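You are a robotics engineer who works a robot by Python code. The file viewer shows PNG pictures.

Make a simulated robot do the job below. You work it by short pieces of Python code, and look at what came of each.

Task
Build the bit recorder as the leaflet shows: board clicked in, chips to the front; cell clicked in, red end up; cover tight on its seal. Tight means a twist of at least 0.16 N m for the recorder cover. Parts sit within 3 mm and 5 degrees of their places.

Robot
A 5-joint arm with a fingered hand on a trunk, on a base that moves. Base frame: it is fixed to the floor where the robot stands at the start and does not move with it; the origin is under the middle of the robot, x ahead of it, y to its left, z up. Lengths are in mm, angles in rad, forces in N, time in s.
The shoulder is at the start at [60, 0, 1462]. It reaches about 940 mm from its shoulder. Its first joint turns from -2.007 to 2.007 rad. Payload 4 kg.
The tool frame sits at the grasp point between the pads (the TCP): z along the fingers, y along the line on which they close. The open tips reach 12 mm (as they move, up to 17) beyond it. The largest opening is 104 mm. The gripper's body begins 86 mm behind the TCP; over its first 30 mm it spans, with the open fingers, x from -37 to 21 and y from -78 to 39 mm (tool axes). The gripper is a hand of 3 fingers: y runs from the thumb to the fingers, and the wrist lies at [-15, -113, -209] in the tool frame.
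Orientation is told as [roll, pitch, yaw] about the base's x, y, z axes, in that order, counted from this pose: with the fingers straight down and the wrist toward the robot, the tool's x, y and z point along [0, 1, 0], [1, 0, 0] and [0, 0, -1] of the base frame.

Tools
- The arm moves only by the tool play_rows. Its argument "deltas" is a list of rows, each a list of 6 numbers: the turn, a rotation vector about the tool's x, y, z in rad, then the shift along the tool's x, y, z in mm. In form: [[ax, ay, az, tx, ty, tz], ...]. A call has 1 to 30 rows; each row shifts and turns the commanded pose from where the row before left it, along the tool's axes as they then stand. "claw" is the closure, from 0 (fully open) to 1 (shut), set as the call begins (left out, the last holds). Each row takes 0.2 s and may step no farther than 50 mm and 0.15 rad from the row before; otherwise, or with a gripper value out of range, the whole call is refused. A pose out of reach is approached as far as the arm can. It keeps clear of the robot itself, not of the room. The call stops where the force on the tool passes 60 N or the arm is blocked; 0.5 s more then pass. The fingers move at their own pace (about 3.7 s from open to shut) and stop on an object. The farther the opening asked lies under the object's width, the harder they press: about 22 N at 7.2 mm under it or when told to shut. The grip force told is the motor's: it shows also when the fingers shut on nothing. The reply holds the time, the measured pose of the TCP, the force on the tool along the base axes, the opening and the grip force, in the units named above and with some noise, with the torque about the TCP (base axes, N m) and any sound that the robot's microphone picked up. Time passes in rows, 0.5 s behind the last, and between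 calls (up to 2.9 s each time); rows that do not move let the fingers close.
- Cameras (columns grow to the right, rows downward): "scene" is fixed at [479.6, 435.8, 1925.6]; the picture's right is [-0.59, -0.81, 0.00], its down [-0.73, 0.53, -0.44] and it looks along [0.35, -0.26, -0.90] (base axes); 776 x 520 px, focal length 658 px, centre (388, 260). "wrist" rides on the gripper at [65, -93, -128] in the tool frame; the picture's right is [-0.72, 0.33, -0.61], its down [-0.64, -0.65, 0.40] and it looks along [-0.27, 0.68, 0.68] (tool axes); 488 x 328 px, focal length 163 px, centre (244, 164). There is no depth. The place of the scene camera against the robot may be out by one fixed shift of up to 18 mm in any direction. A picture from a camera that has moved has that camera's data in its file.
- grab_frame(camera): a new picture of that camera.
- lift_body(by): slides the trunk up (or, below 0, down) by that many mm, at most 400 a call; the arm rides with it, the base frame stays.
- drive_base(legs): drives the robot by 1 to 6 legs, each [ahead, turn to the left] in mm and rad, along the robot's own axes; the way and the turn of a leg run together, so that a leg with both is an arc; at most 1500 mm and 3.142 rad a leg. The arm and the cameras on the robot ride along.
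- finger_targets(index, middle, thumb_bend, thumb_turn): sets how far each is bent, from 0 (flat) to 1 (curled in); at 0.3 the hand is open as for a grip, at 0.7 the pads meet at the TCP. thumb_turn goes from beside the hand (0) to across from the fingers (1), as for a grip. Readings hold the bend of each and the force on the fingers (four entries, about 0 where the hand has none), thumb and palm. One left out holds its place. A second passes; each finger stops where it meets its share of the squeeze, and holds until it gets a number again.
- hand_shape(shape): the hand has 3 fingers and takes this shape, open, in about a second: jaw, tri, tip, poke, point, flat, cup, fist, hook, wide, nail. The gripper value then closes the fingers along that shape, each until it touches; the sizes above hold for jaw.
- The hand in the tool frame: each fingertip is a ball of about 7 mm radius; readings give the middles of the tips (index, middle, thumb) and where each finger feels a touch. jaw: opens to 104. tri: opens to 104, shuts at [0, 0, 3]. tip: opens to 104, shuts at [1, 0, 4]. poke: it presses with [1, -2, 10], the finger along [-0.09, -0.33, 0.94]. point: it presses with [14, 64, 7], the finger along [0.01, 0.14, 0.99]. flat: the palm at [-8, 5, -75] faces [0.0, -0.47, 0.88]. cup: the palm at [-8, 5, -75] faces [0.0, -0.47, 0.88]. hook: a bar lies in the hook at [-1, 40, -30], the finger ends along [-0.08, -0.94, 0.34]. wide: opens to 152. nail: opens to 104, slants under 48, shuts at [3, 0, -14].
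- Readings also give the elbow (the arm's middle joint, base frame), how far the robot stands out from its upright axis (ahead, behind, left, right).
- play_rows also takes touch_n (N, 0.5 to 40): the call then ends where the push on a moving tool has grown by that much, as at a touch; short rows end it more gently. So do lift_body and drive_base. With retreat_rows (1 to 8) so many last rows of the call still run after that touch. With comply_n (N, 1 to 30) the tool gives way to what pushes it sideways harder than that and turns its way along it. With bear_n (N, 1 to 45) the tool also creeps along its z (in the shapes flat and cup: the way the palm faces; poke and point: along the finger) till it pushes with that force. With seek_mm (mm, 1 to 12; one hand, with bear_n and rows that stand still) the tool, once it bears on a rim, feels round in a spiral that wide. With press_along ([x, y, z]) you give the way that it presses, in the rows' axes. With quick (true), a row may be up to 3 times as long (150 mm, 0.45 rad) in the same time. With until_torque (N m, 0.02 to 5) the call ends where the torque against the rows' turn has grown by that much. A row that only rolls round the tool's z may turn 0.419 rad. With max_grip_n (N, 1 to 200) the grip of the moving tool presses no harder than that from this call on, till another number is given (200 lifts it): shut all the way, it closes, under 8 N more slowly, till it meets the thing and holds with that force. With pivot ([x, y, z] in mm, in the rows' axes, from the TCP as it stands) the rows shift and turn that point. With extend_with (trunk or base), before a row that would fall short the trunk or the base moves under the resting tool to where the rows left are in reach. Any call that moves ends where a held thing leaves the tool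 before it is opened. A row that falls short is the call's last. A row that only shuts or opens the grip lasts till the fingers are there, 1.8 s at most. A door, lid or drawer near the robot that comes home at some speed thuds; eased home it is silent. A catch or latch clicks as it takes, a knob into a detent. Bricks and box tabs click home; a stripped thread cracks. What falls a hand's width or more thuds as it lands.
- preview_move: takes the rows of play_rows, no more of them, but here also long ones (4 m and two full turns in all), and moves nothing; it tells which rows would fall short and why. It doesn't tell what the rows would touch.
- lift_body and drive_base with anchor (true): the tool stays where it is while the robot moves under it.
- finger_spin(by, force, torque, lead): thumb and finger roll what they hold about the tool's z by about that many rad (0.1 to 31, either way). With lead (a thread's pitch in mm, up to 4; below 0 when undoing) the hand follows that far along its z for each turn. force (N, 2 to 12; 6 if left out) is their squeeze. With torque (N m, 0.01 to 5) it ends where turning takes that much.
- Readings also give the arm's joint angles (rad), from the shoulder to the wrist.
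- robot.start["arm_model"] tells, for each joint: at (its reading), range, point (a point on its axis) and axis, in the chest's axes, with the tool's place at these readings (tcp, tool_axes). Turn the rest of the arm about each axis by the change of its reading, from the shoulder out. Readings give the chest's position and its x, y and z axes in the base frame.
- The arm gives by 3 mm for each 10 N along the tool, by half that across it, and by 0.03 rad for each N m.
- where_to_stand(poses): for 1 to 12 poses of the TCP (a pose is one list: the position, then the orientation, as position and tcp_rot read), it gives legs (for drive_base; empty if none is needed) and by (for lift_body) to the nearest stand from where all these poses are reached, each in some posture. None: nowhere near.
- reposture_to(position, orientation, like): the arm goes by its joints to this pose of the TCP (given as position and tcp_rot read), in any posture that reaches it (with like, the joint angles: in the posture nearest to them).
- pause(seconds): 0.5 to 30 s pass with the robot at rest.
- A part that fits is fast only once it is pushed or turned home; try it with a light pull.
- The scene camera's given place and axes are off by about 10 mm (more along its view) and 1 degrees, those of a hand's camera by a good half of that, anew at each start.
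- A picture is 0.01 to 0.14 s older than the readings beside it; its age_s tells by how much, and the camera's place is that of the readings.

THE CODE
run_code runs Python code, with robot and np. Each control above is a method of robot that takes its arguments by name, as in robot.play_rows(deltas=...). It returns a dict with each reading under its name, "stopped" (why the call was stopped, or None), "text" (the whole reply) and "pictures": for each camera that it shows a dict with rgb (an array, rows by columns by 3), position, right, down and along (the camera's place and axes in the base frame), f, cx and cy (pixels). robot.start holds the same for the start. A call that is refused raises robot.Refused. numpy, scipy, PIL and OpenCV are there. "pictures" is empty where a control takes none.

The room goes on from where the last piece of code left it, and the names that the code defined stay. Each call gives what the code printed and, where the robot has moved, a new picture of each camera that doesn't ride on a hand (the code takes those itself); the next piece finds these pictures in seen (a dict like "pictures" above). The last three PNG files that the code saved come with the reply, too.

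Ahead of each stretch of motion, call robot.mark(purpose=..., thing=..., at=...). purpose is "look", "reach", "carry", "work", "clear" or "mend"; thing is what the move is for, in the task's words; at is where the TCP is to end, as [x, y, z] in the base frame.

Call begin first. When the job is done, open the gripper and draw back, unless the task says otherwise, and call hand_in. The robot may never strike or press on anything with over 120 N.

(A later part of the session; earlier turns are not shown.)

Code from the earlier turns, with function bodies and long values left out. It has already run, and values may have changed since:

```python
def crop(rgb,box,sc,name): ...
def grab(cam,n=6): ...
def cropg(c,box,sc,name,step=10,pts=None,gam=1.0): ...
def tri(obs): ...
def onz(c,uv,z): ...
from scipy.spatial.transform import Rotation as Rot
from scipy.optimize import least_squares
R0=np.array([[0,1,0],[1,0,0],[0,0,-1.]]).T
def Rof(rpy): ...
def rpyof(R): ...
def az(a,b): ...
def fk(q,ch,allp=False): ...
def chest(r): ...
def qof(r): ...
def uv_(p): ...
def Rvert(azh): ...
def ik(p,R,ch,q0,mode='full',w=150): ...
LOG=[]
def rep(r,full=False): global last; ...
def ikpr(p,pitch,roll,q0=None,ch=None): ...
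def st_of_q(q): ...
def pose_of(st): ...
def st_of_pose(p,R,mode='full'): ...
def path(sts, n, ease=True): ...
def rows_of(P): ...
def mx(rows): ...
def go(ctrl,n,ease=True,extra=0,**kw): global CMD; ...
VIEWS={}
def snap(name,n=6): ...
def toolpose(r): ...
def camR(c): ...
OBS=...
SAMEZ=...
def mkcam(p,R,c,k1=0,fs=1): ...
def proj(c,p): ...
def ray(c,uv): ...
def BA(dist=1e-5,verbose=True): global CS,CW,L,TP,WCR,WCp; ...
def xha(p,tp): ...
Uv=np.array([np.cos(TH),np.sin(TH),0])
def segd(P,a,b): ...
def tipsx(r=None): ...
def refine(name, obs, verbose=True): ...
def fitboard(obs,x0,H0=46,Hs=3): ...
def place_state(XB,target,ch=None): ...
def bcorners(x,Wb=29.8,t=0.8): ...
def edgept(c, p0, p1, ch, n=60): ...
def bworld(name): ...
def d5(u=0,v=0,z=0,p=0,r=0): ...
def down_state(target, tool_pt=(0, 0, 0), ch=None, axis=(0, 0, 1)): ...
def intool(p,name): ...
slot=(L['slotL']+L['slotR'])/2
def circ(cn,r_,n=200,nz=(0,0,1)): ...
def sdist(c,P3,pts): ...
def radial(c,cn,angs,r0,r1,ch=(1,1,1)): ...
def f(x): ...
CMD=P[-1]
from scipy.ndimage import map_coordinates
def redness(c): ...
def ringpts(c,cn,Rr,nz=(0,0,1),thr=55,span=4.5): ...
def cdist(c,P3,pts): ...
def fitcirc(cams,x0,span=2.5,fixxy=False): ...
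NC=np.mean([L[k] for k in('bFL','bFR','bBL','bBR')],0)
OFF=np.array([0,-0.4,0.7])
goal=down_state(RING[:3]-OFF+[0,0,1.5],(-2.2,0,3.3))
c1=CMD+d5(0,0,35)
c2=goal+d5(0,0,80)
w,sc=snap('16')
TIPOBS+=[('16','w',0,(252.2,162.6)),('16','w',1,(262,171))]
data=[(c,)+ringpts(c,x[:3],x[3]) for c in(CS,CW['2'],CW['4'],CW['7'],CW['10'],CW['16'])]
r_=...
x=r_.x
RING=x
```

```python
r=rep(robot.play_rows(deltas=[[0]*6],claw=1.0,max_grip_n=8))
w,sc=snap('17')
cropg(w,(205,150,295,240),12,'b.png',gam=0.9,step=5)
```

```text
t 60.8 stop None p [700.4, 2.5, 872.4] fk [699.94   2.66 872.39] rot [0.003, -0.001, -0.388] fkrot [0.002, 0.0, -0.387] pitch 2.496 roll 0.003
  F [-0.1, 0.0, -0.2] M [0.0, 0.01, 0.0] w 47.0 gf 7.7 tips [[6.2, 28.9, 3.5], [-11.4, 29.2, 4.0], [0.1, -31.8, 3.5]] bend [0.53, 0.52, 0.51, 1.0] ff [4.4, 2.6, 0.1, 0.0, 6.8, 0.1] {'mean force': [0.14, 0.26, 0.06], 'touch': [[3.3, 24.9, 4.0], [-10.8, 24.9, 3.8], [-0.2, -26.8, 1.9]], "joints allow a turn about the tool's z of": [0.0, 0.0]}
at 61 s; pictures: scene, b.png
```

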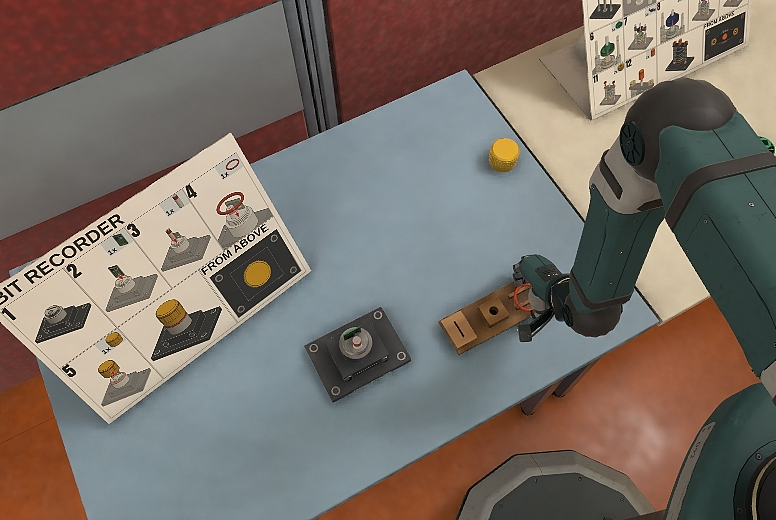

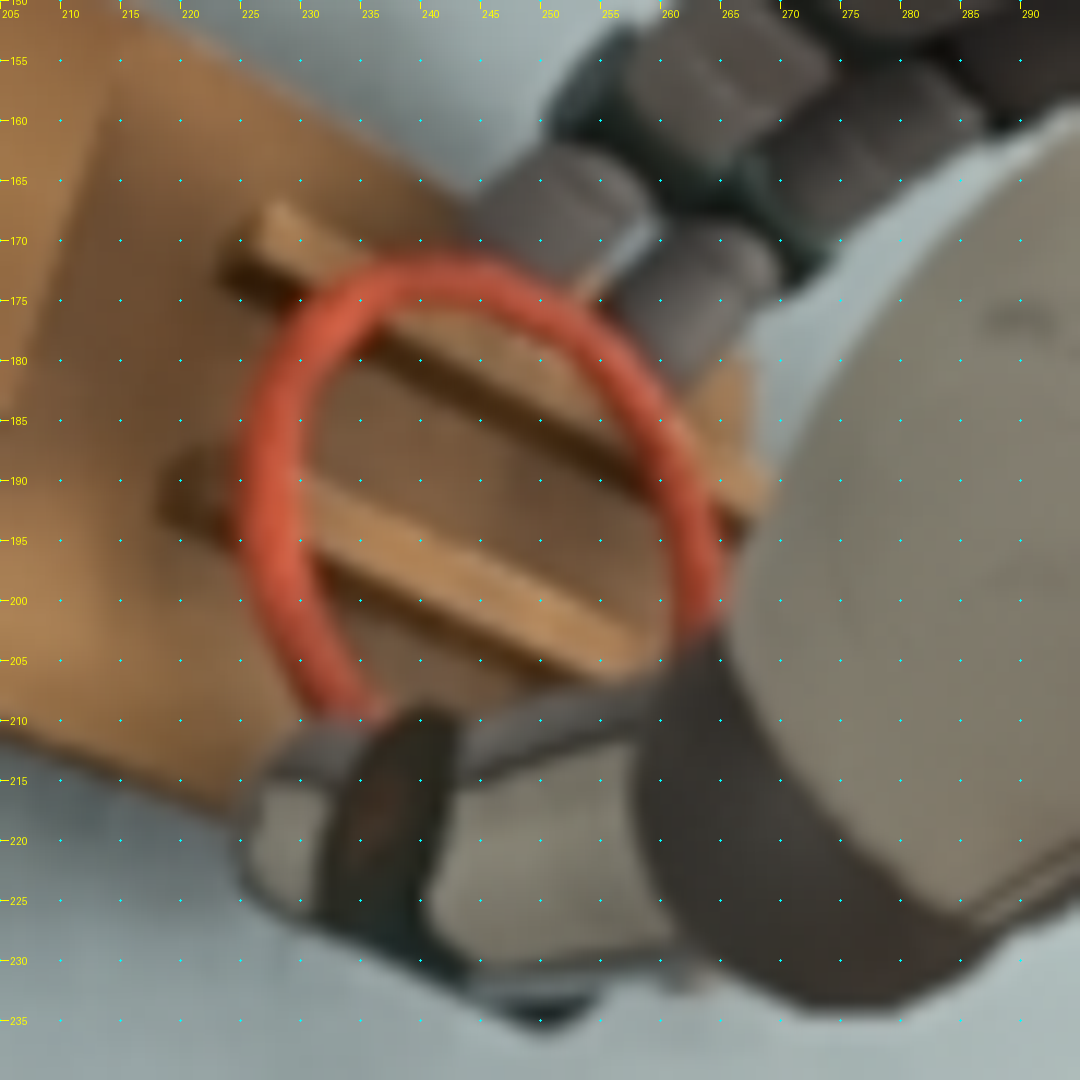

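```python
OFF=np.array([-0.2,-0.7,0])
NCX=np.array([796.3,297.45,0])
goal=down_state(NCX+[0,0,952]-OFF,(-2.5,-1,3.4))
c1=CMD+d5(0,0,95)
c2=goal+d5(0,0,32)
for st in path([CMD,c1,c2,goal],20)[::2]:
    p,R=pose_of(st);print(uv_(p+R@[-2.5,-1,3.4]-NCX))
robot.mark(purpose='carry',thing='seal',at=(goal[:3]-[0,0,37]).tolist())
r=go([c1,c2,goal],20)
w,sc=snap('18')
cropg(w,(130,140,290,290),7,'b.png',gam=0.9,step=5)
cropg(sc,(325,305,390,365),18,'c.png',gam=0.8,step=5)
```

```text
[ -56.48 -307.21  868.88]
[ -56.39 -306.73  879.26]
[ -54.96 -298.96  908.34]
[ -49.24 -267.91  943.24]
[ -40.96 -222.94  962.99]
[ -32.05 -174.61  972.07]
[ -23.01 -125.5   975.47]
[-13.97 -76.24 976.22]
[ -5.46 -29.76 972.14]
[ -0.58  -3.01 960.93]
[  0.1    0.72 952.  ]
t 65.3 stop None p [794.6, 299.9, 956.1] fk [796.1  299.67 956.29] rot [0.002, -0.006, 0.276] fkrot [0.002, -0.007, 0.275] pitch 2.489 roll 0.003
  F [0.1, 0.2, -0.6] M [-0.02, 0.0, -0.01] w 46.0 gf 7.2 tips [[6.2, 28.9, 3.5], [-11.4, 29.2, 4.0], [-1.2, -33.0, 2.9]] bend [0.53, 0.52, 0.52, 1.0] ff [3.9, 3.2, 0.0, 0.1, 7.4, 0.0] {'touch': [[4.0, 25.2, 4.5], [-10.6, 26.0, 3.7], [-0.5, -27.4, 2.8]], "joints allow a turn about the tool's z of": [0.0, 0.0]}
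  cmd [796.78 300.83 955.4    2.49   0.  ]
at 65 s; pictures: scene, b.png, c.png
```

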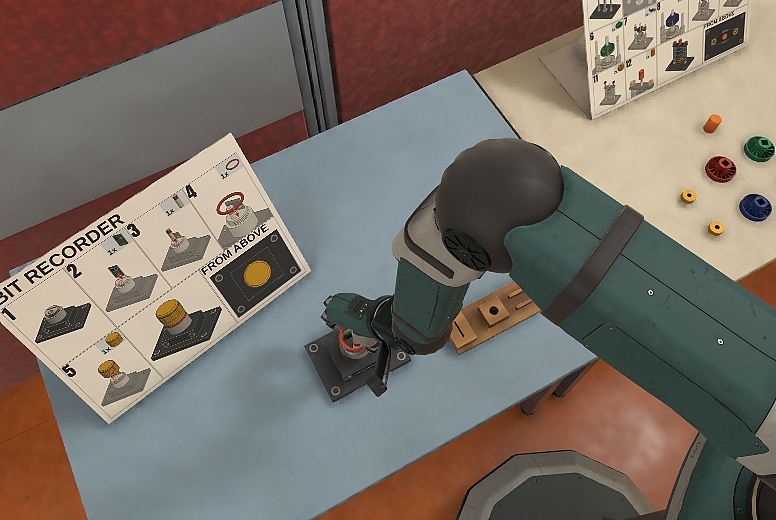

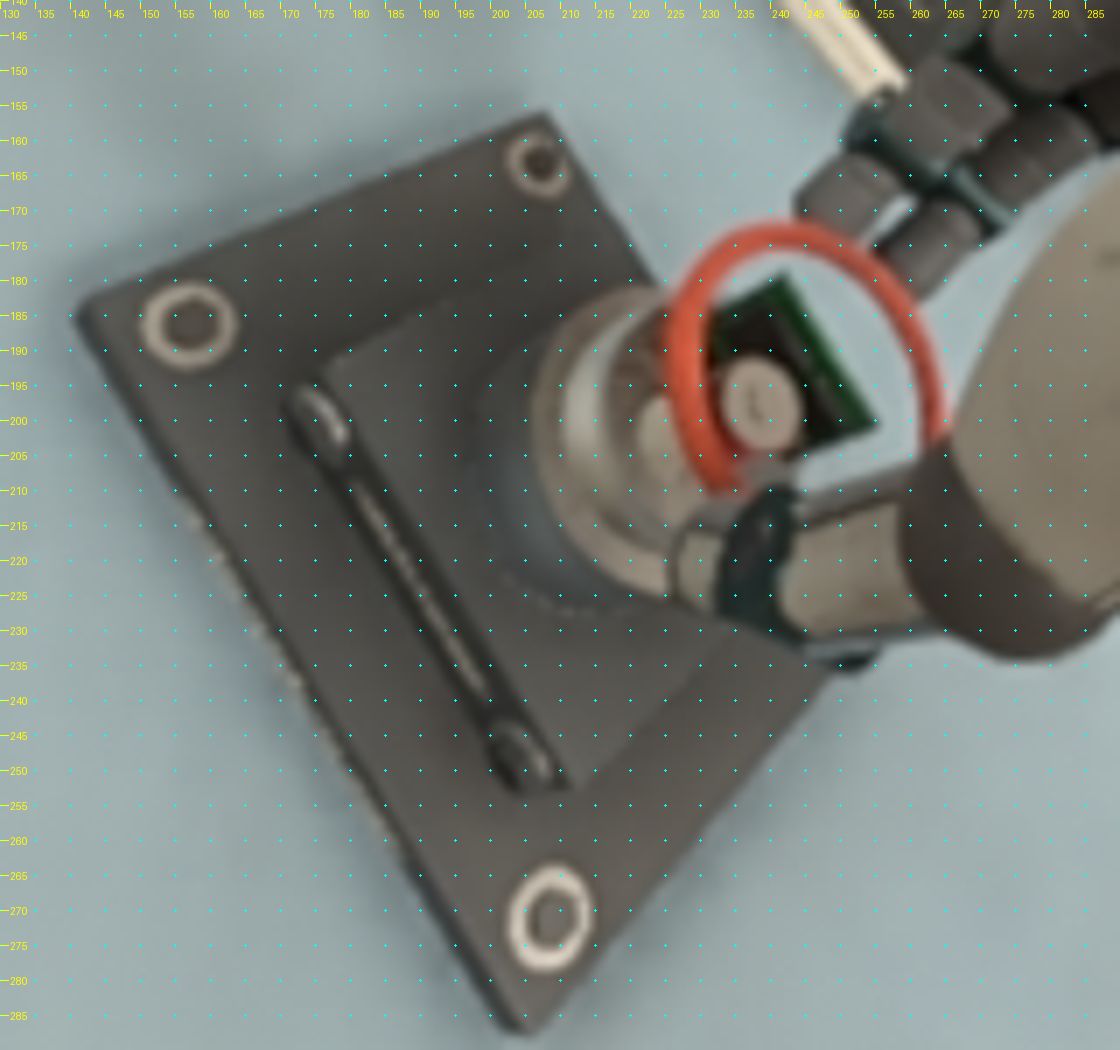

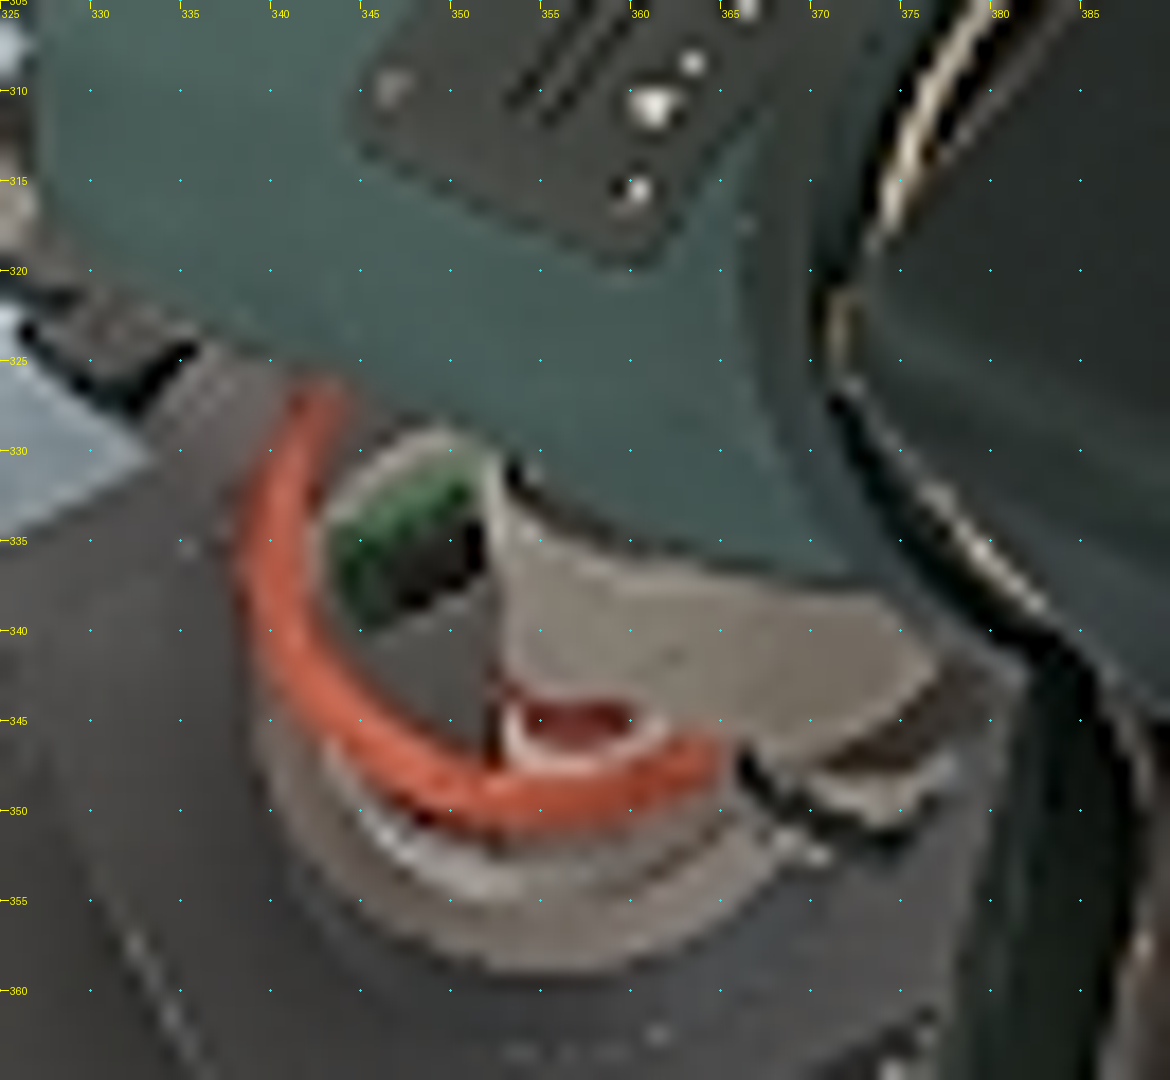

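```python
VIEWS.pop('17',None)
refine('18',{'bBL':(206.9,163.3),'bFL':(156.9,186.4),'bFR':(208.5,271.1)})
x=np.r_[NCX[:2],952.5,0,0]
for it in range(2):
    data=[(c,)+ringpts(c,x[:3],24.15,(x[3],x[4],1),thr=45) for c in(CS,CW['18'])]
    r_=least_squares(lambda x:np.concatenate([cdist(c,circ(x[:3],24.15,400,(x[3],x[4],1)),p_) for c,p_,_ in data if len(p_)]),x,loss='soft_l1',f_scale=0.3);x=r_.x
print(uv_(x[:3]-NCX),np.degrees(x[3:]),np.std(r_.fun),intool(x[:3],'18'),[len(d[1]) for d in data]);RH=x
o,d=ray(CW['18'],(238.7,197.8));t_=((L['hole']-o)[:2]@d[:2])/(d[:2]@d[:2]);print('cell top',uv_(o+d*t_-L['hole']))
for uvp in[(241.8,178.7),(255.3,201)]:
    o,d=ray(CW['18'],uvp);print('board top',uv_(o+d*((slot-o)@Uv)/(d@Uv)-slot))
```

```text
refine [ 0.28 -0.46 -0.09 -0.19 -0.09 -0.14] [ 0.09  0.24  0.12  0.01 -0.04 -0.08] p [795.38 299.36 956.07] off [-1.4  -1.46  0.67]
[  3.1   -2.41 948.66] [-2.52  1.64] 0.1168982822456925 [-5.55  2.2   7.42] [0, 33]
cell top [-0.06 -0.3  22.97]
board top [-0.   14.77 24.27]
board top [ -0.   -14.76  23.81]
at 65 s; pictures: none, as the robot has not moved
```

```python
x=np.r_[NCX[:2],952.5,0,0]
for it in range(2):
    data=[(c,)+ringpts(c,x[:3],24.15,(x[3],x[4],1),thr=45) for c in(dict(CS,rgb=sc['rgb']),CW['18'])]
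    r_=least_squares(lambda x:np.concatenate([cdist(c,circ(x[:3],24.15,400,(x[3],x[4],1)),p_) for c,p_,_ in data if len(p_)]+[[(intool(x[:3],'18')[2]-3.4)*0.5]]),x,loss='soft_l1',f_scale=0.3);x=r_.x
print(uv_(x[:3]-NCX),np.degrees(x[3:]),np.std(r_.fun),intool(x[:3],'18'),[len(d[1]) for d in data]);RH=x
```

```text
[ -2.06  -2.21 954.06] [-0.21 -0.03] 0.22250190869994932 [-3.3  -2.42  1.99] [21, 32]
at 65 s; pictures: none, as the robot has not moved
```

```python
r=go([CMD+d5(1.4,2.3,-8,0.004),CMD+d5(1.4,2.3,-22,0.004),CMD+d5(1.4,2.3,-38,0.004)],14,extra=2,touch_n=2)
w,sc=snap('19')
cropg(w,(130,130,290,290),7,'b.png',gam=0.9,step=5)
cropg(sc,(325,310,390,370),18,'c.png',gam=0.8,step=5)
```

```text
t 67.9 stop stopped in row 11: the force on the tool changed by as much as was asked; the commanded pose now lies on the row's line, as far along as the tool got p [798.6, 302.2, 929.5] fk [797.89 301.7  929.97] rot [0.001, 0.002, 0.28] fkrot [0.001, 0.004, 0.278] pitch 2.500 roll 0.002
  F [0.7, -0.1, 0.8] M [-0.04, 0.01, 0.0] w 46.4 gf 8.0 tips [[6.2, 28.9, 3.5], [-11.4, 29.2, 4.0], [0.3, -32.2, 1.4]] bend [0.53, 0.52, 0.5, 1.0] ff [4.6, 3.1, 0.0, 0.0, 7.5, 0.0] {'touch': [[3.7, 25.2, 4.4], [-10.8, 24.2, 3.8], [-0.1, -27.4, 2.5]], "joints allow a turn about the tool's z of": [0.0, 0.0], 'stopped in row 11': "the force on the tool changed by as much as was asked; the commanded pose now lies on the row's line, as far along as the tool got"}
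  cmd [798.73 302.72 928.5    2.5    0.  ]
at 68 s; pictures: scene, b.png, c.png
```

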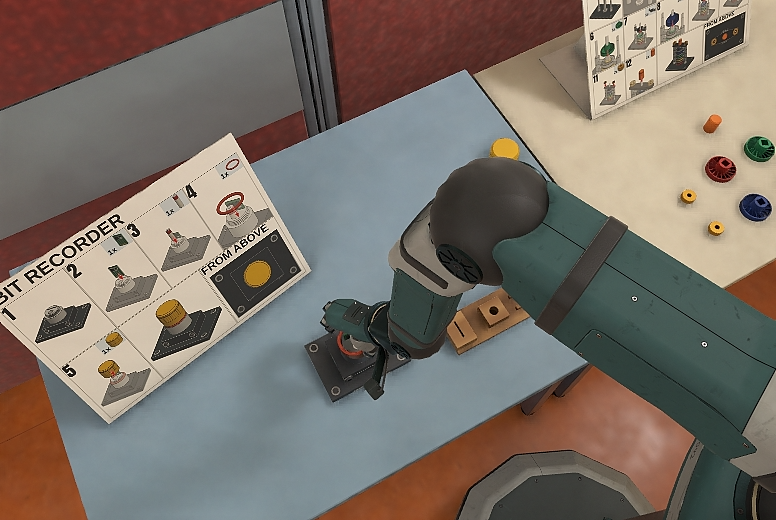

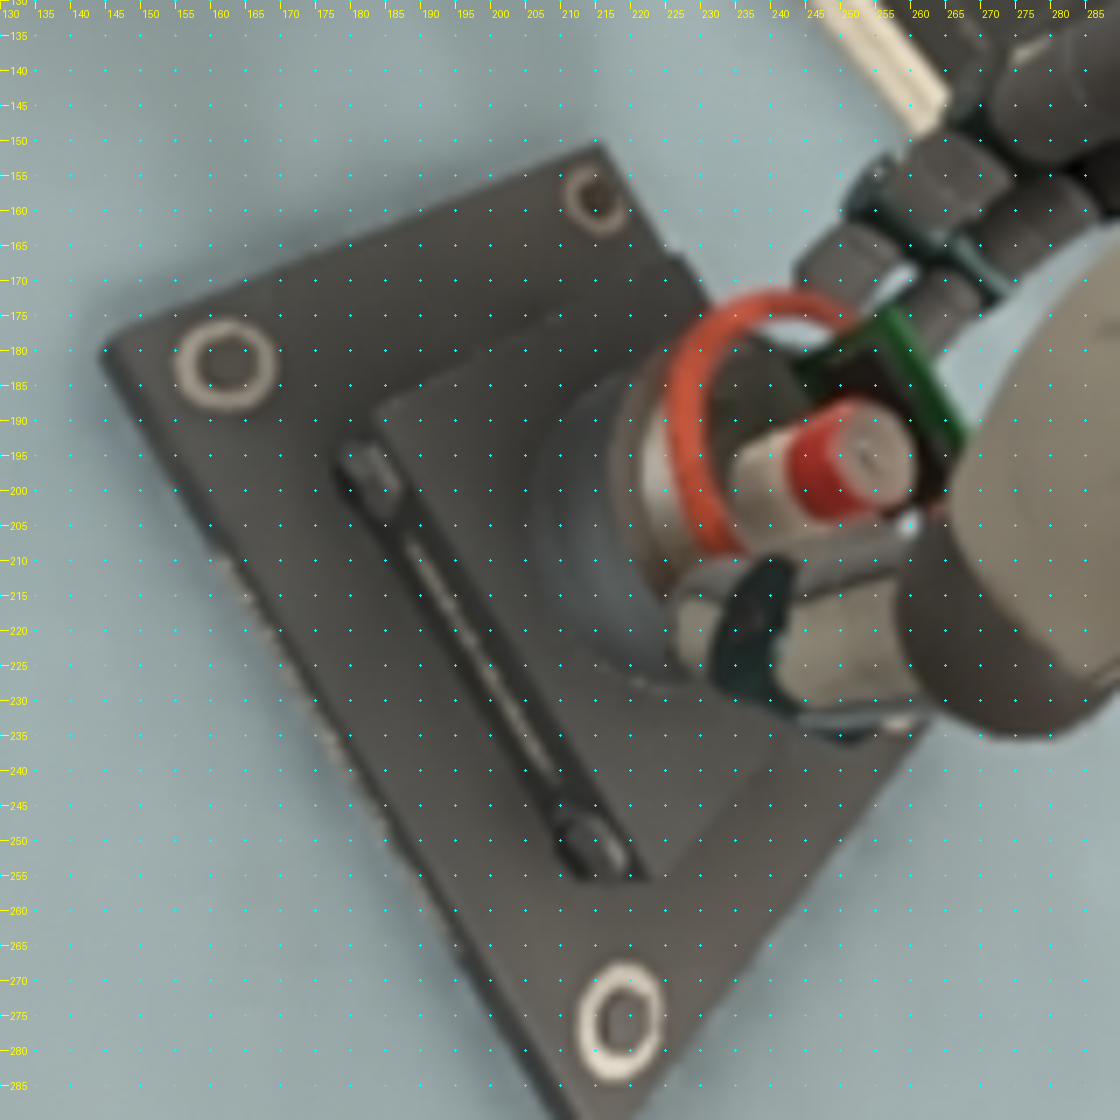

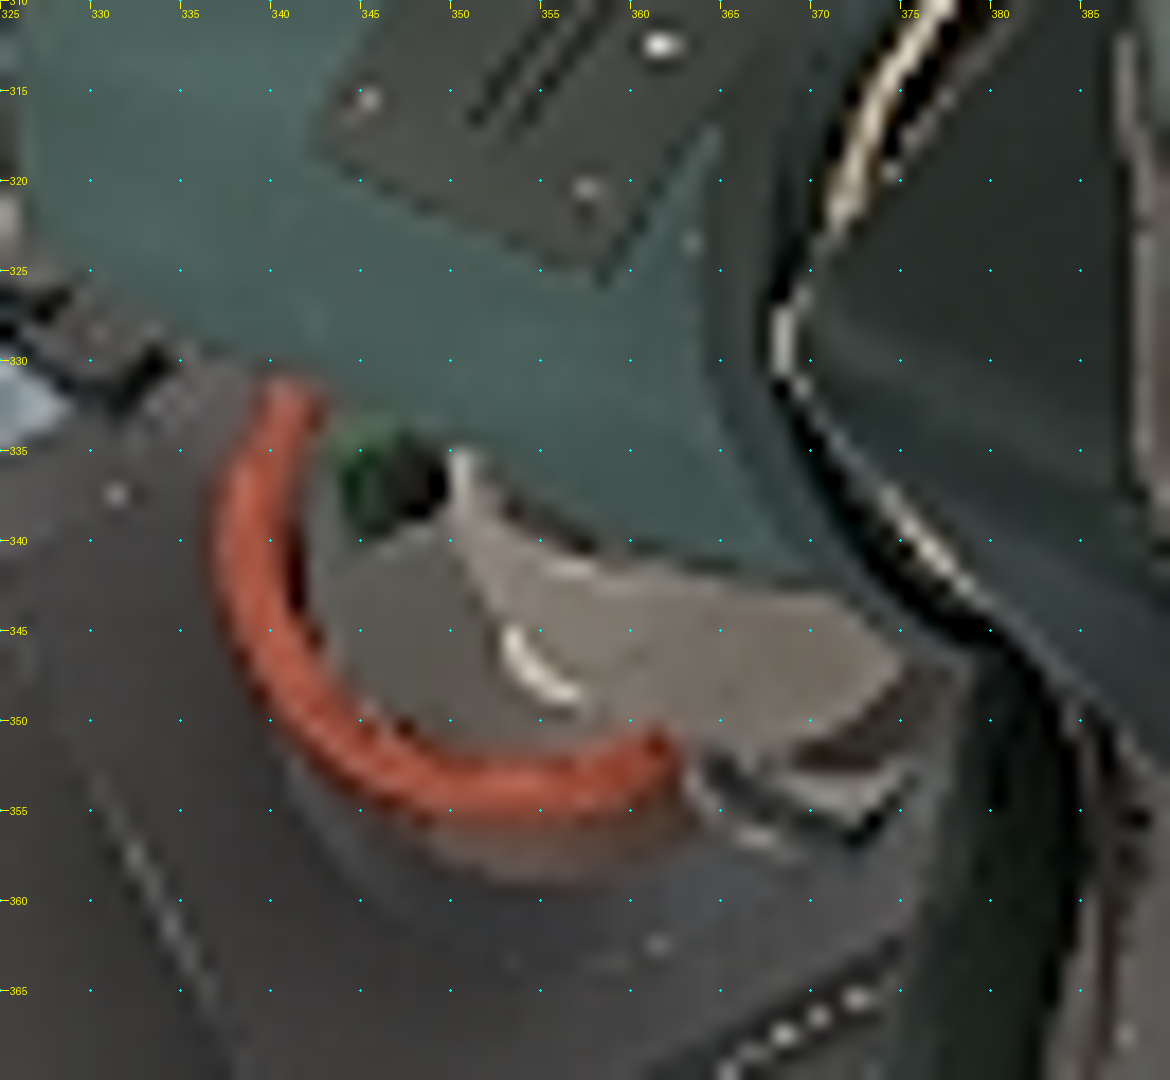

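```python
refine('19',{'bBL':(215.1,158.2),'bFL':(162.1,182),'bFR':(218.6,275.9)})
for c in (dict(CS,rgb=sc['rgb']),CW['19']):
    x=np.r_[NCX[:2]+[1.5,0.5]]
    for it in range(2):
        p_,_=ringpts(c,np.r_[x,926.2],24.15,thr=45)
        r_=least_squares(lambda x:cdist(c,circ(np.r_[x,926.2],24.15,400),p_),x,loss='soft_l1',f_scale=0.3);x=r_.x
    print(uv_(np.r_[x,926.2]-NCX),np.std(r_.fun),len(p_),intool(np.r_[x,926.2],'19'))
```

```text
refine [ 0.3  -0.18 -0.07 -0.06 -0.05 -0.09] [ 0.02  0.19  0.07 -0.04 -0.01 -0.08] p [798.67 301.85 929.58] off [-0.07 -0.86  1.08]
[  1.3    1.11 926.2 ] 0.11336572954265862 21 [-3.1  -1.84  3.38]
[  2.17   1.06 926.2 ] 0.17005554533294667 20 [-3.5  -1.06  3.38]
at 68 s; pictures: none, as the robot has not moved
```

```python
r=go([CMD+d5(-1.6,-1.1,0.2),CMD+d5(-1.6,-1.1,-2),CMD+d5(-1.6,-1.1,-12)],10,ease=False,extra=2,touch_n=2.5)
w,sc=snap('19')
cropg(w,(130,130,290,290),7,'b.png',gam=0.9,step=5)
cropg(sc,(325,310,390,370),18,'c.png',gam=0.8,step=5)
```

```text
t 70.7 stop stopped in row 11: the force on the tool changed by as much as was asked; the commanded pose now lies on the row's line, as far along as the tool got p [796.8, 303.0, 917.9] fk [796.48 301.42 918.56] rot [0.001, 0.002, 0.28] fkrot [0.002, 0.001, 0.278] pitch 2.497 roll 0.003
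  F [-0.2, 0.0, 1.2] M [0.02, -0.04, 0.01] w 46.4 gf 8.0 tips [[6.2, 28.9, 3.5], [-11.4, 29.2, 4.0], [-1.1, -32.0, 2.7]] bend [0.53, 0.53, 0.52, 1.0] ff [4.0, 3.2, 0.0, 0.1, 7.8, 0.1] {'touch': [[4.0, 24.5, 3.9], [-10.5, 25.4, 4.2], [-1.0, -26.8, 3.3]], "joints allow a turn about the tool's z of": [0.0, 0.0], 'stopped in row 11': "the force on the tool changed by as much as was asked; the commanded pose now lies on the row's line, as far along as the tool got"}
  cmd [797.33 302.35 917.13   2.5    0.  ]
at 71 s; pictures: scene, b.png, c.png
```

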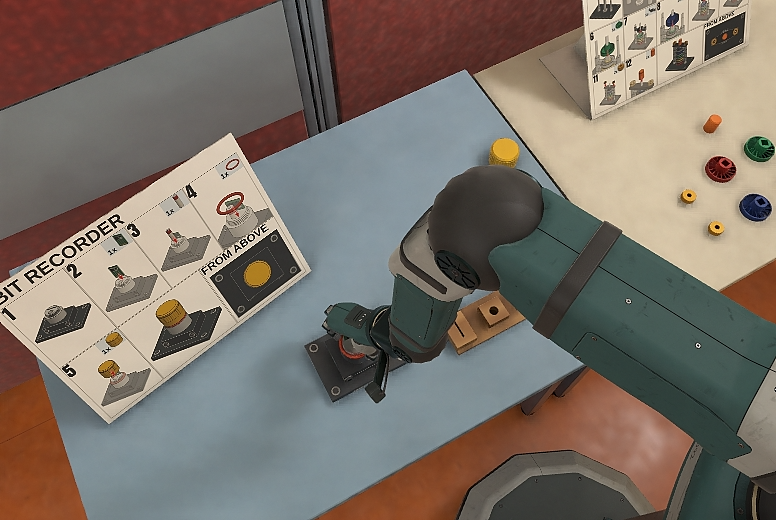

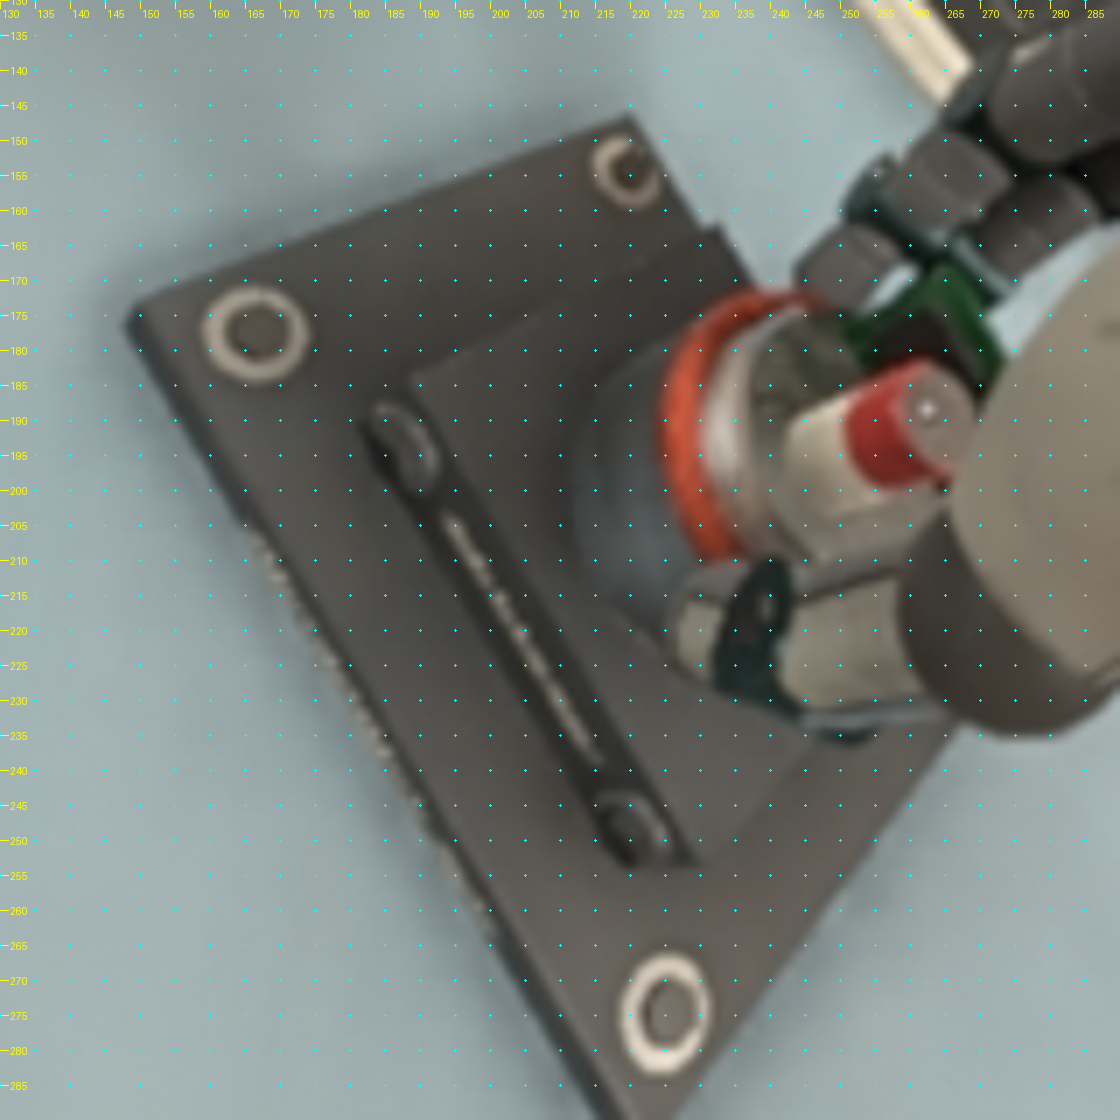

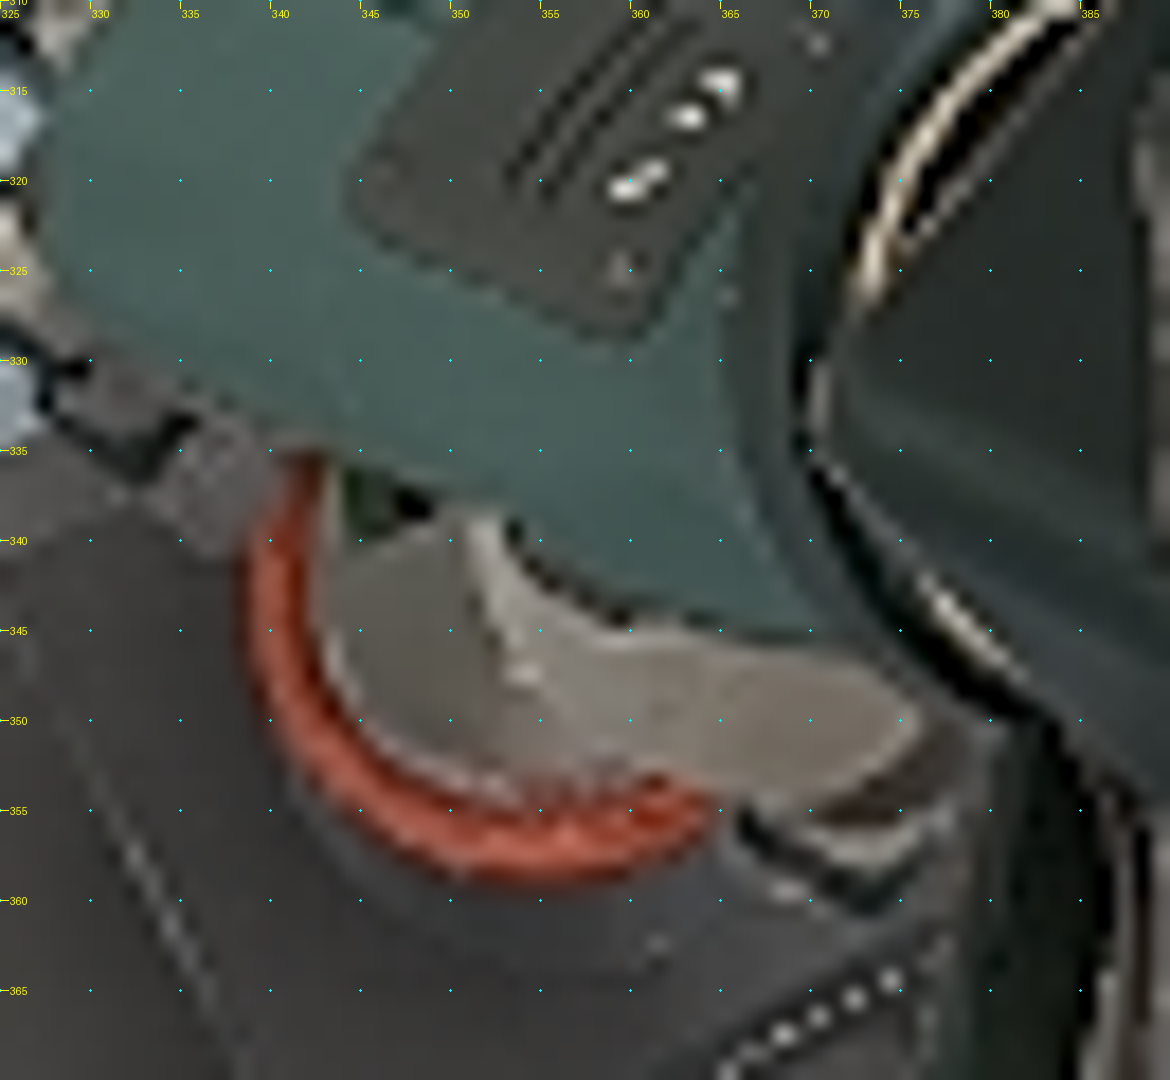

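```python
def cyl(x,ch=2.0,nz=(0,0,1),n=90):
    nz=np.array(nz,float);nz/=np.linalg.norm(nz);b=np.array(x[:3])
    return np.r_[circ(b,x[3],n,nz),circ(b+nz*(x[4]-ch),x[3],n,nz),circ(b+nz*x[4],x[3]-ch,n,nz)]
def silpts(c,P3,angs,span=3):
    Q=proj(c,P3);cn=(Q.max(0)+Q.min(0))/2;out=[]
    for a in np.radians(angs):
        d=np.array([np.cos(a),np.sin(a)]);rr=np.arange(1,80,0.1);sd=sdist(c,P3,cn+rr[:,None]*d);r0=rr[np.argmin(abs(sd))]
        out.append(edgept(c,cn+d*(r0-span),cn+d*(r0+span),(0.7,0.3,-1)))
    return np.array(out)
x=np.r_[950,-159,851.7,27,39]
for it in range(3):
    data=[(c,silpts(c,cyl(x),a)) for c,a in[(CS,range(0,360,10)),(CW['1'],range(0,360,10)),(CW['0'],range(60,280,15)),(CW['16'],range(125,280,8))]]
    r_=least_squares(lambda x:np.concatenate([sdist(c,cyl(x),p_) for c,p_ in data]+[[(x[2]-851.7)*1]]),x,loss='soft_l1',f_scale=0.3,diff_step=1e-5);x=r_.x
    print(x,[np.round([np.mean(sdist(c,cyl(x),p_)),np.std(sdist(c,cyl(x),p_))],2) for c,p_ in data])
COV=x
CH=chest(last);print(CH[0])
CH=(np.mean([l['chest position'] for l in LOG[1:]],0),Rot.from_euler('z',np.arctan2(0.4751,0.8799)).as_matrix());print(CH[0])
for dz,z in[(0,960),(-70,880),(-90,880)]:
    ch=(CH[0]+[0,0,dz],CH[1]);print(dz,z,ik(np.r_[COV[:2],z],R0,ch,np.array([1,1.5,1,0,0.]),'z'))
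cropg(VIEWS['4']['w'],(60,300,135,328),16,'a.png',step=5)
```

```text
[ 950.21 -157.74  851.96   26.57   39.13] [array([0.1 , 0.28]), array([0.13, 0.67]), array([-0.32,  0.17]), array([-0.19,  0.28])]
[ 950.2  -157.7   851.97   26.55   39.17] [array([0.12, 0.28]), array([0.02, 0.24]), array([-0.32,  0.17]), array([-0.19,  0.27])]
[ 950.2  -157.7   851.97   26.55   39.17] [array([0.12, 0.28]), array([0.02, 0.24]), array([-0.32,  0.17]), array([-0.19,  0.27])]
[ 255.1  116.7 1462.9]
[ 255.41  116.86 1462.24]
0 960 (array([ 0.96,  1.6 ,  0.84,  0.06, -0.  ]), np.float64(2.3437142008433856e-13), np.float64(2.1108016924342467e-16))
-70 880 (array([ 0.96,  1.63,  0.8 ,  0.07, -0.  ]), np.float64(3.06111178766429e-13), np.float64(2.3028613364141936e-16))
-90 880 (array([ 0.96,  1.57,  0.88,  0.05, -0.  ]), np.float64(2.0495186137532011e-13), np.float64(5.516174376451256e-16))
at 71 s; pictures: a.png
```

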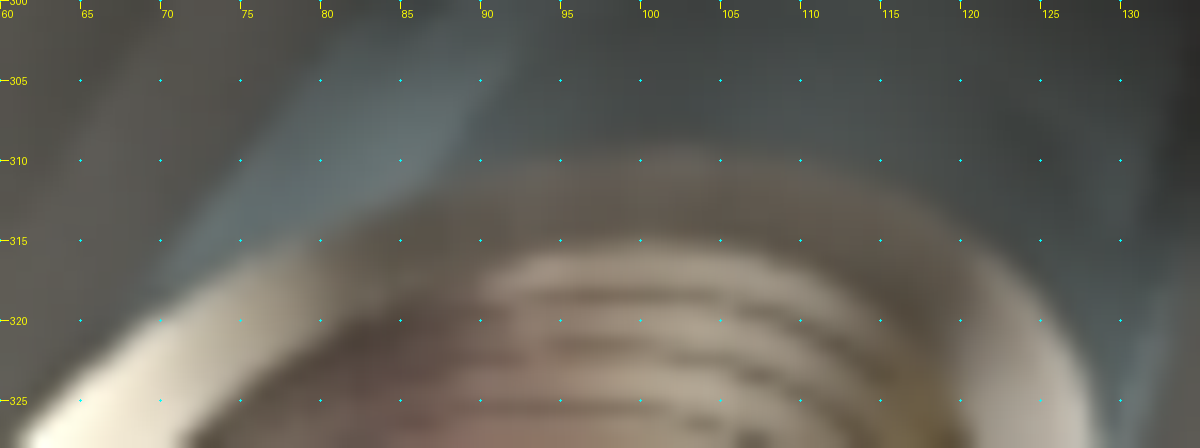

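```python
for v in(318.4,321.6,325.3):
    o,d=ray(CW['4'],(98,v));tt=np.arange(100,300,0.05);Pq=o+tt[:,None]*d;i=np.argmax(np.linalg.norm(Pq[:,:2]-NCX[:2],axis=1)<20.5);print('thread z',Pq[i,2])
robot.mark(purpose='clear',thing='seal',at=(CMD+d5(0,0,55))[:3].tolist())
r=rep(robot.play_rows(deltas=[[0]*6],claw=0.33))
assert max(r['finger forces'])<1.0
OFF=np.array([-0.3,-0.6,0.5])
goal=down_state(np.r_[COV[:2],962]-OFF,(1,0,4))
c0=CMD+d5(0,0,50)
c1=CMD+(goal-CMD)*0.04;c1[2]=985
c2=CMD+(goal-CMD)*0.9;c2[2]=985
for st in path([CMD,c0,c1,c2,goal],22)[:10]: print(uv_(st[:3]-NCX))
robot.mark(purpose='reach',thing='cover',at=[goal[0],goal[1],885])
r=go([c0,c1,c2,goal],22,claw=0.0)
r=rep(robot.hand_shape(shape='tip'),True)
w,sc=snap('20')
cropg(w,(150,110,350,290),6,'b.png',gam=0.9)
cropg(sc,(325,310,390,370),14,'c.png',gam=0.8,step=5)
```

```text
thread z 914.2331913931539
thread z 917.0181766732246
thread z 920.0142278560356
t 71.9 stop None p [796.9, 302.9, 917.5] fk [796.63 301.39 918.5 ] rot [0.001, 0.002, 0.28] fkrot [0.002, 0.001, 0.278] pitch 2.497 roll 0.003
  F [0.3, -0.8, 0.1] M [-0.03, -0.02, 0.04] w 68.3 gf 0.1 tips [[5.6, 42.4, 4.2], [-10.9, 42.3, 4.1], [-0.1, -43.5, 2.0]] bend [0.43, 0.43, 0.44, 0.99] ff [0.1, 0.0, 0.1, 0.0, 0.0, 0.1] {'mean force': [0.29, 0.05, 0.75], "joints allow a turn about the tool's z of": [0.0, 0.0]}
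[  0.36   4.99 917.13]
[  0.36   4.98 920.44]
[  0.43   4.85 929.49]
[  0.78   4.14 944.45]
[  2.2    1.24 965.07]
[ 10.75 -16.12 979.56]
[ 24.8  -44.68 982.13]
[ 39.18 -73.9  983.43]
[  53.57 -103.14  984.19]
[  67.96 -132.38  984.65]
t 76.6 stop None p [949.6, -159.2, 967.4] fk [ 949.18 -158.23  965.89] rot [-0.001, 0.001, -0.463] fkrot [-0.001, 0.0, -0.461] pitch 2.496 roll -0.002
  F [0.1, -0.7, 0.7] M [-0.01, 0.03, 0.0] w 100.6 gf 0.1 tips [[5.4, 57.4, 2.9], [-10.8, 58.9, 4.3], [-0.1, -59.0, 1.7]] bend [0.31, 0.3, 0.31, 0.97] ff [0.1, 0.0, 0.0, 0.0, 0.0, 0.0] {"joints allow a turn about the tool's z of": [0.0, 0.0]}
  cmd [ 950.06 -158.    965.5     2.5    -0.  ]
time_s: 77.5
position: [949.4, -159.3, 967.6]
tcp_rot: [-0.002, -0.001, -0.463]
contact_force: [-0.6, 0.4, 0.7]
moment: [-0.03, 0.01, -0.03]
gripper_width: 98.1
gripper_force: 0.0
shape: tip
bend: [0.31, 0.9, 0.3, 0.97]
finger forces: [0.0, 0.1, 0.1, 0.0, 0.0, 0.0]
fingertips: [[0.8, 57.5, 1.6], [-9.1, -2.7, -41.7], [-0.1, -59.0, 1.7]]
joint angles: [0.96, 1.576, 0.0, 0.869, 0.0, 0.049, -0.002]
elbow: [609.9, -5.1, 1424.3]
trunk travel left (down, up): [-975.0, 15.0]
robot x, y, heading: [255.9, 113.8, 0.496]
stands out: [524.0, 286.0, 326.0, 631.0]
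chest position: [255.3, 116.5, 1462.9]
chest axes: [[0.8799, 0.4751, 0.0], [-0.4751, 0.8799, 0.0001], [0.0001, -0.0001, 1.0]]
t 77.5 stop None p [949.4, -159.3, 967.6] fk [ 948.71 -159.61  966.57] rot [-0.002, -0.001, -0.463] fkrot [-0.001, -0.002, -0.463] pitch 2.494 roll -0.002
  F [-0.6, 0.4, 0.7] M [-0.03, 0.01, -0.03] w 98.1 gf 0.0 tips [[0.8, 57.5, 1.6], [-9.1, -2.7, -41.7], [-0.1, -59.0, 1.7]] bend [0.31, 0.9, 0.3, 0.97] ff [0.0, 0.1, 0.1, 0.0, 0.0, 0.0] {}
at 81 s; pictures: scene, b.png, c.png
```

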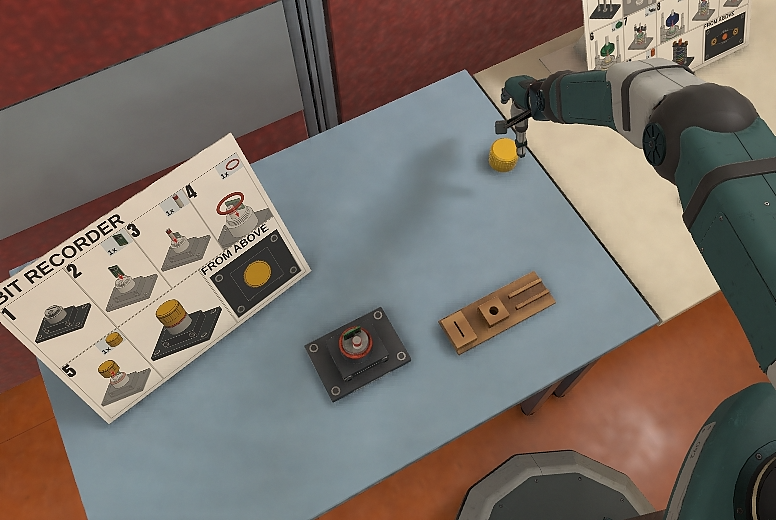

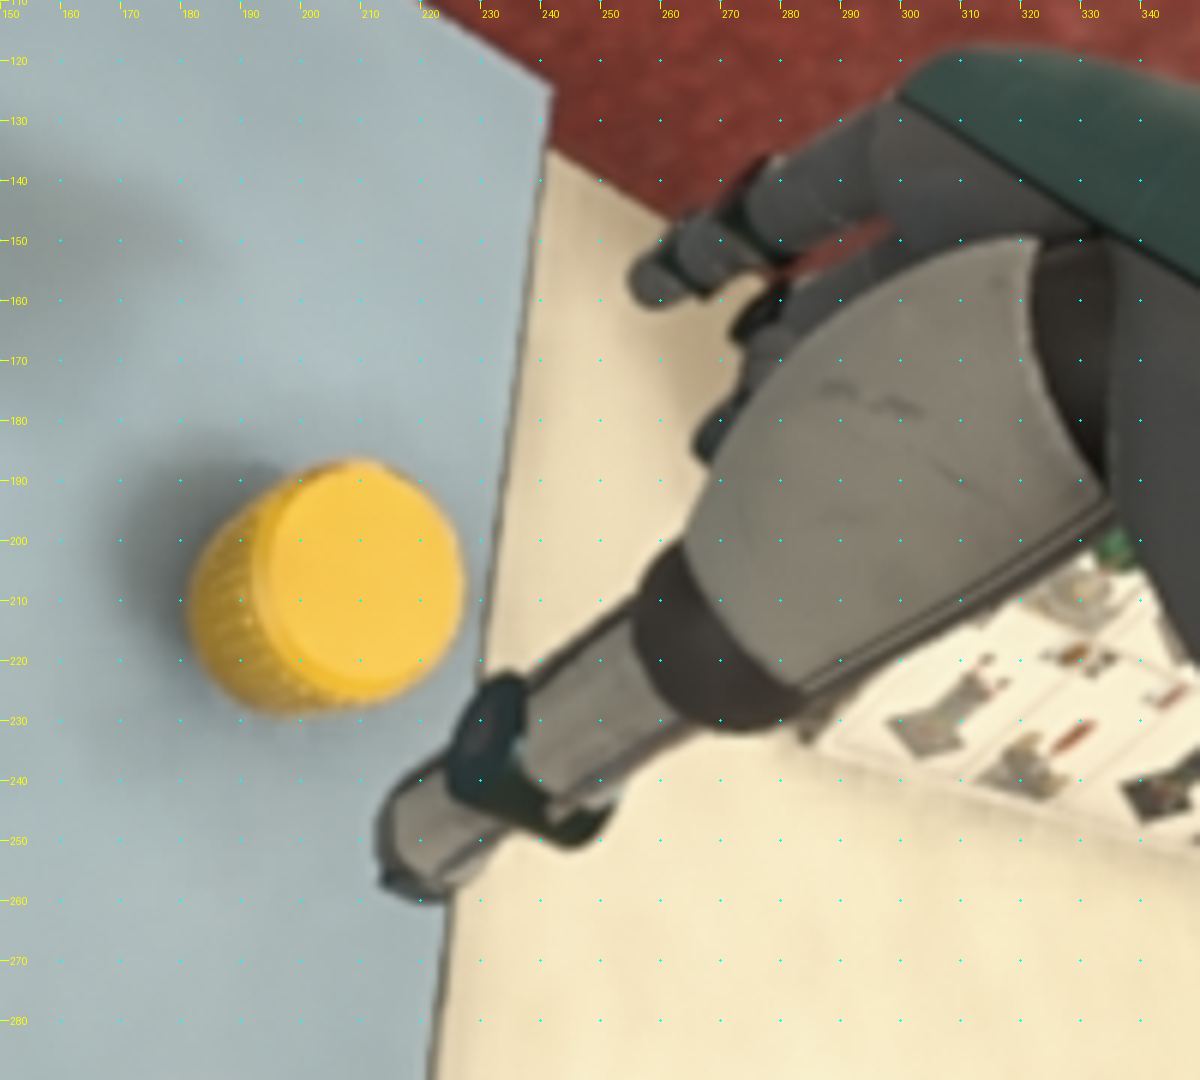

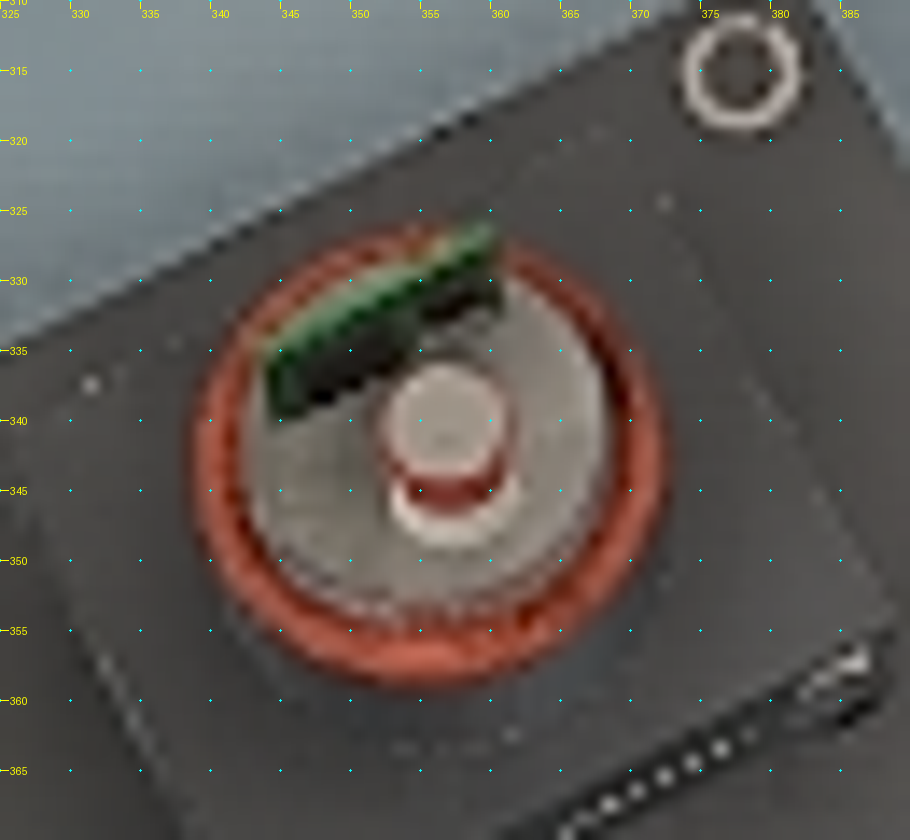

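```python
refine('20',{})
x=COV.copy()
for it in range(3):
    data=[(c,silpts(c,cyl(x,2.5),a)) for c,a in[(CS,range(0,360,10)),(CW['1'],range(0,360,20)),(CW['16'],range(125,280,8)),(CW['20'],range(0,360,8))]]
    r_=least_squares(lambda x:np.concatenate([sdist(c,cyl(x,2.5),p_) for c,p_ in data]+[[(x[2]-851.7)*1]]),x,loss='soft_l1',f_scale=0.3,diff_step=1e-5);x=r_.x
print(x,[np.round([np.mean(sdist(c,cyl(x,2.5),p_)),np.std(sdist(c,cyl(x,2.5),p_))],2) for c,p_ in data])
COV=x;e=intool(COV[:3]+[0,0,COV[4]],'20');print('cover top in tool',e)
dz=-(e[2]+6.0)
r=rep(robot.lift_body(by=float(dz)))
print(r['chest position'])
CH=(CH[0]+[0,0,dz],CH[1]);CMD[2]+=dz
w,sc=snap('21')
cropg(w,(185,140,305,270),9,'b.png',gam=0.9)
```

```text
refine [0. 0. 0. 0. 0. 0.] [] p [ 949.17 -159.4   967.26] off [-0.88 -1.41  1.76]
[ 950.77 -158.43  851.66   26.76   39.35] [array([0.05, 0.36]), array([-0.02,  0.24]), array([-0.18,  0.25]), array([0.03, 0.23])]
cover top in tool [ 1.7   0.9  76.25]
t 84.8 stop None p [951.1, -159.9, 884.3] fk [ 950.1  -160.29  882.77] rot [-0.002, -0.001, -0.463] fkrot [-0.001, -0.001, -0.463] pitch 2.495 roll -0.002
  F [-0.4, 0.7, 0.0] M [0.01, 0.0, 0.02] w 98.1 gf 0.0 tips [[0.8, 57.5, 1.6], [-9.0, -3.9, -47.1], [-0.1, -59.0, 1.7]] bend [0.31, 0.93, 0.3, 0.97] ff [0.0, 0.0, 0.0, 0.1, 0.0, 0.1] {}
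[256.7, 115.8, 1379.6]
at 89 s; pictures: scene, b.png
```

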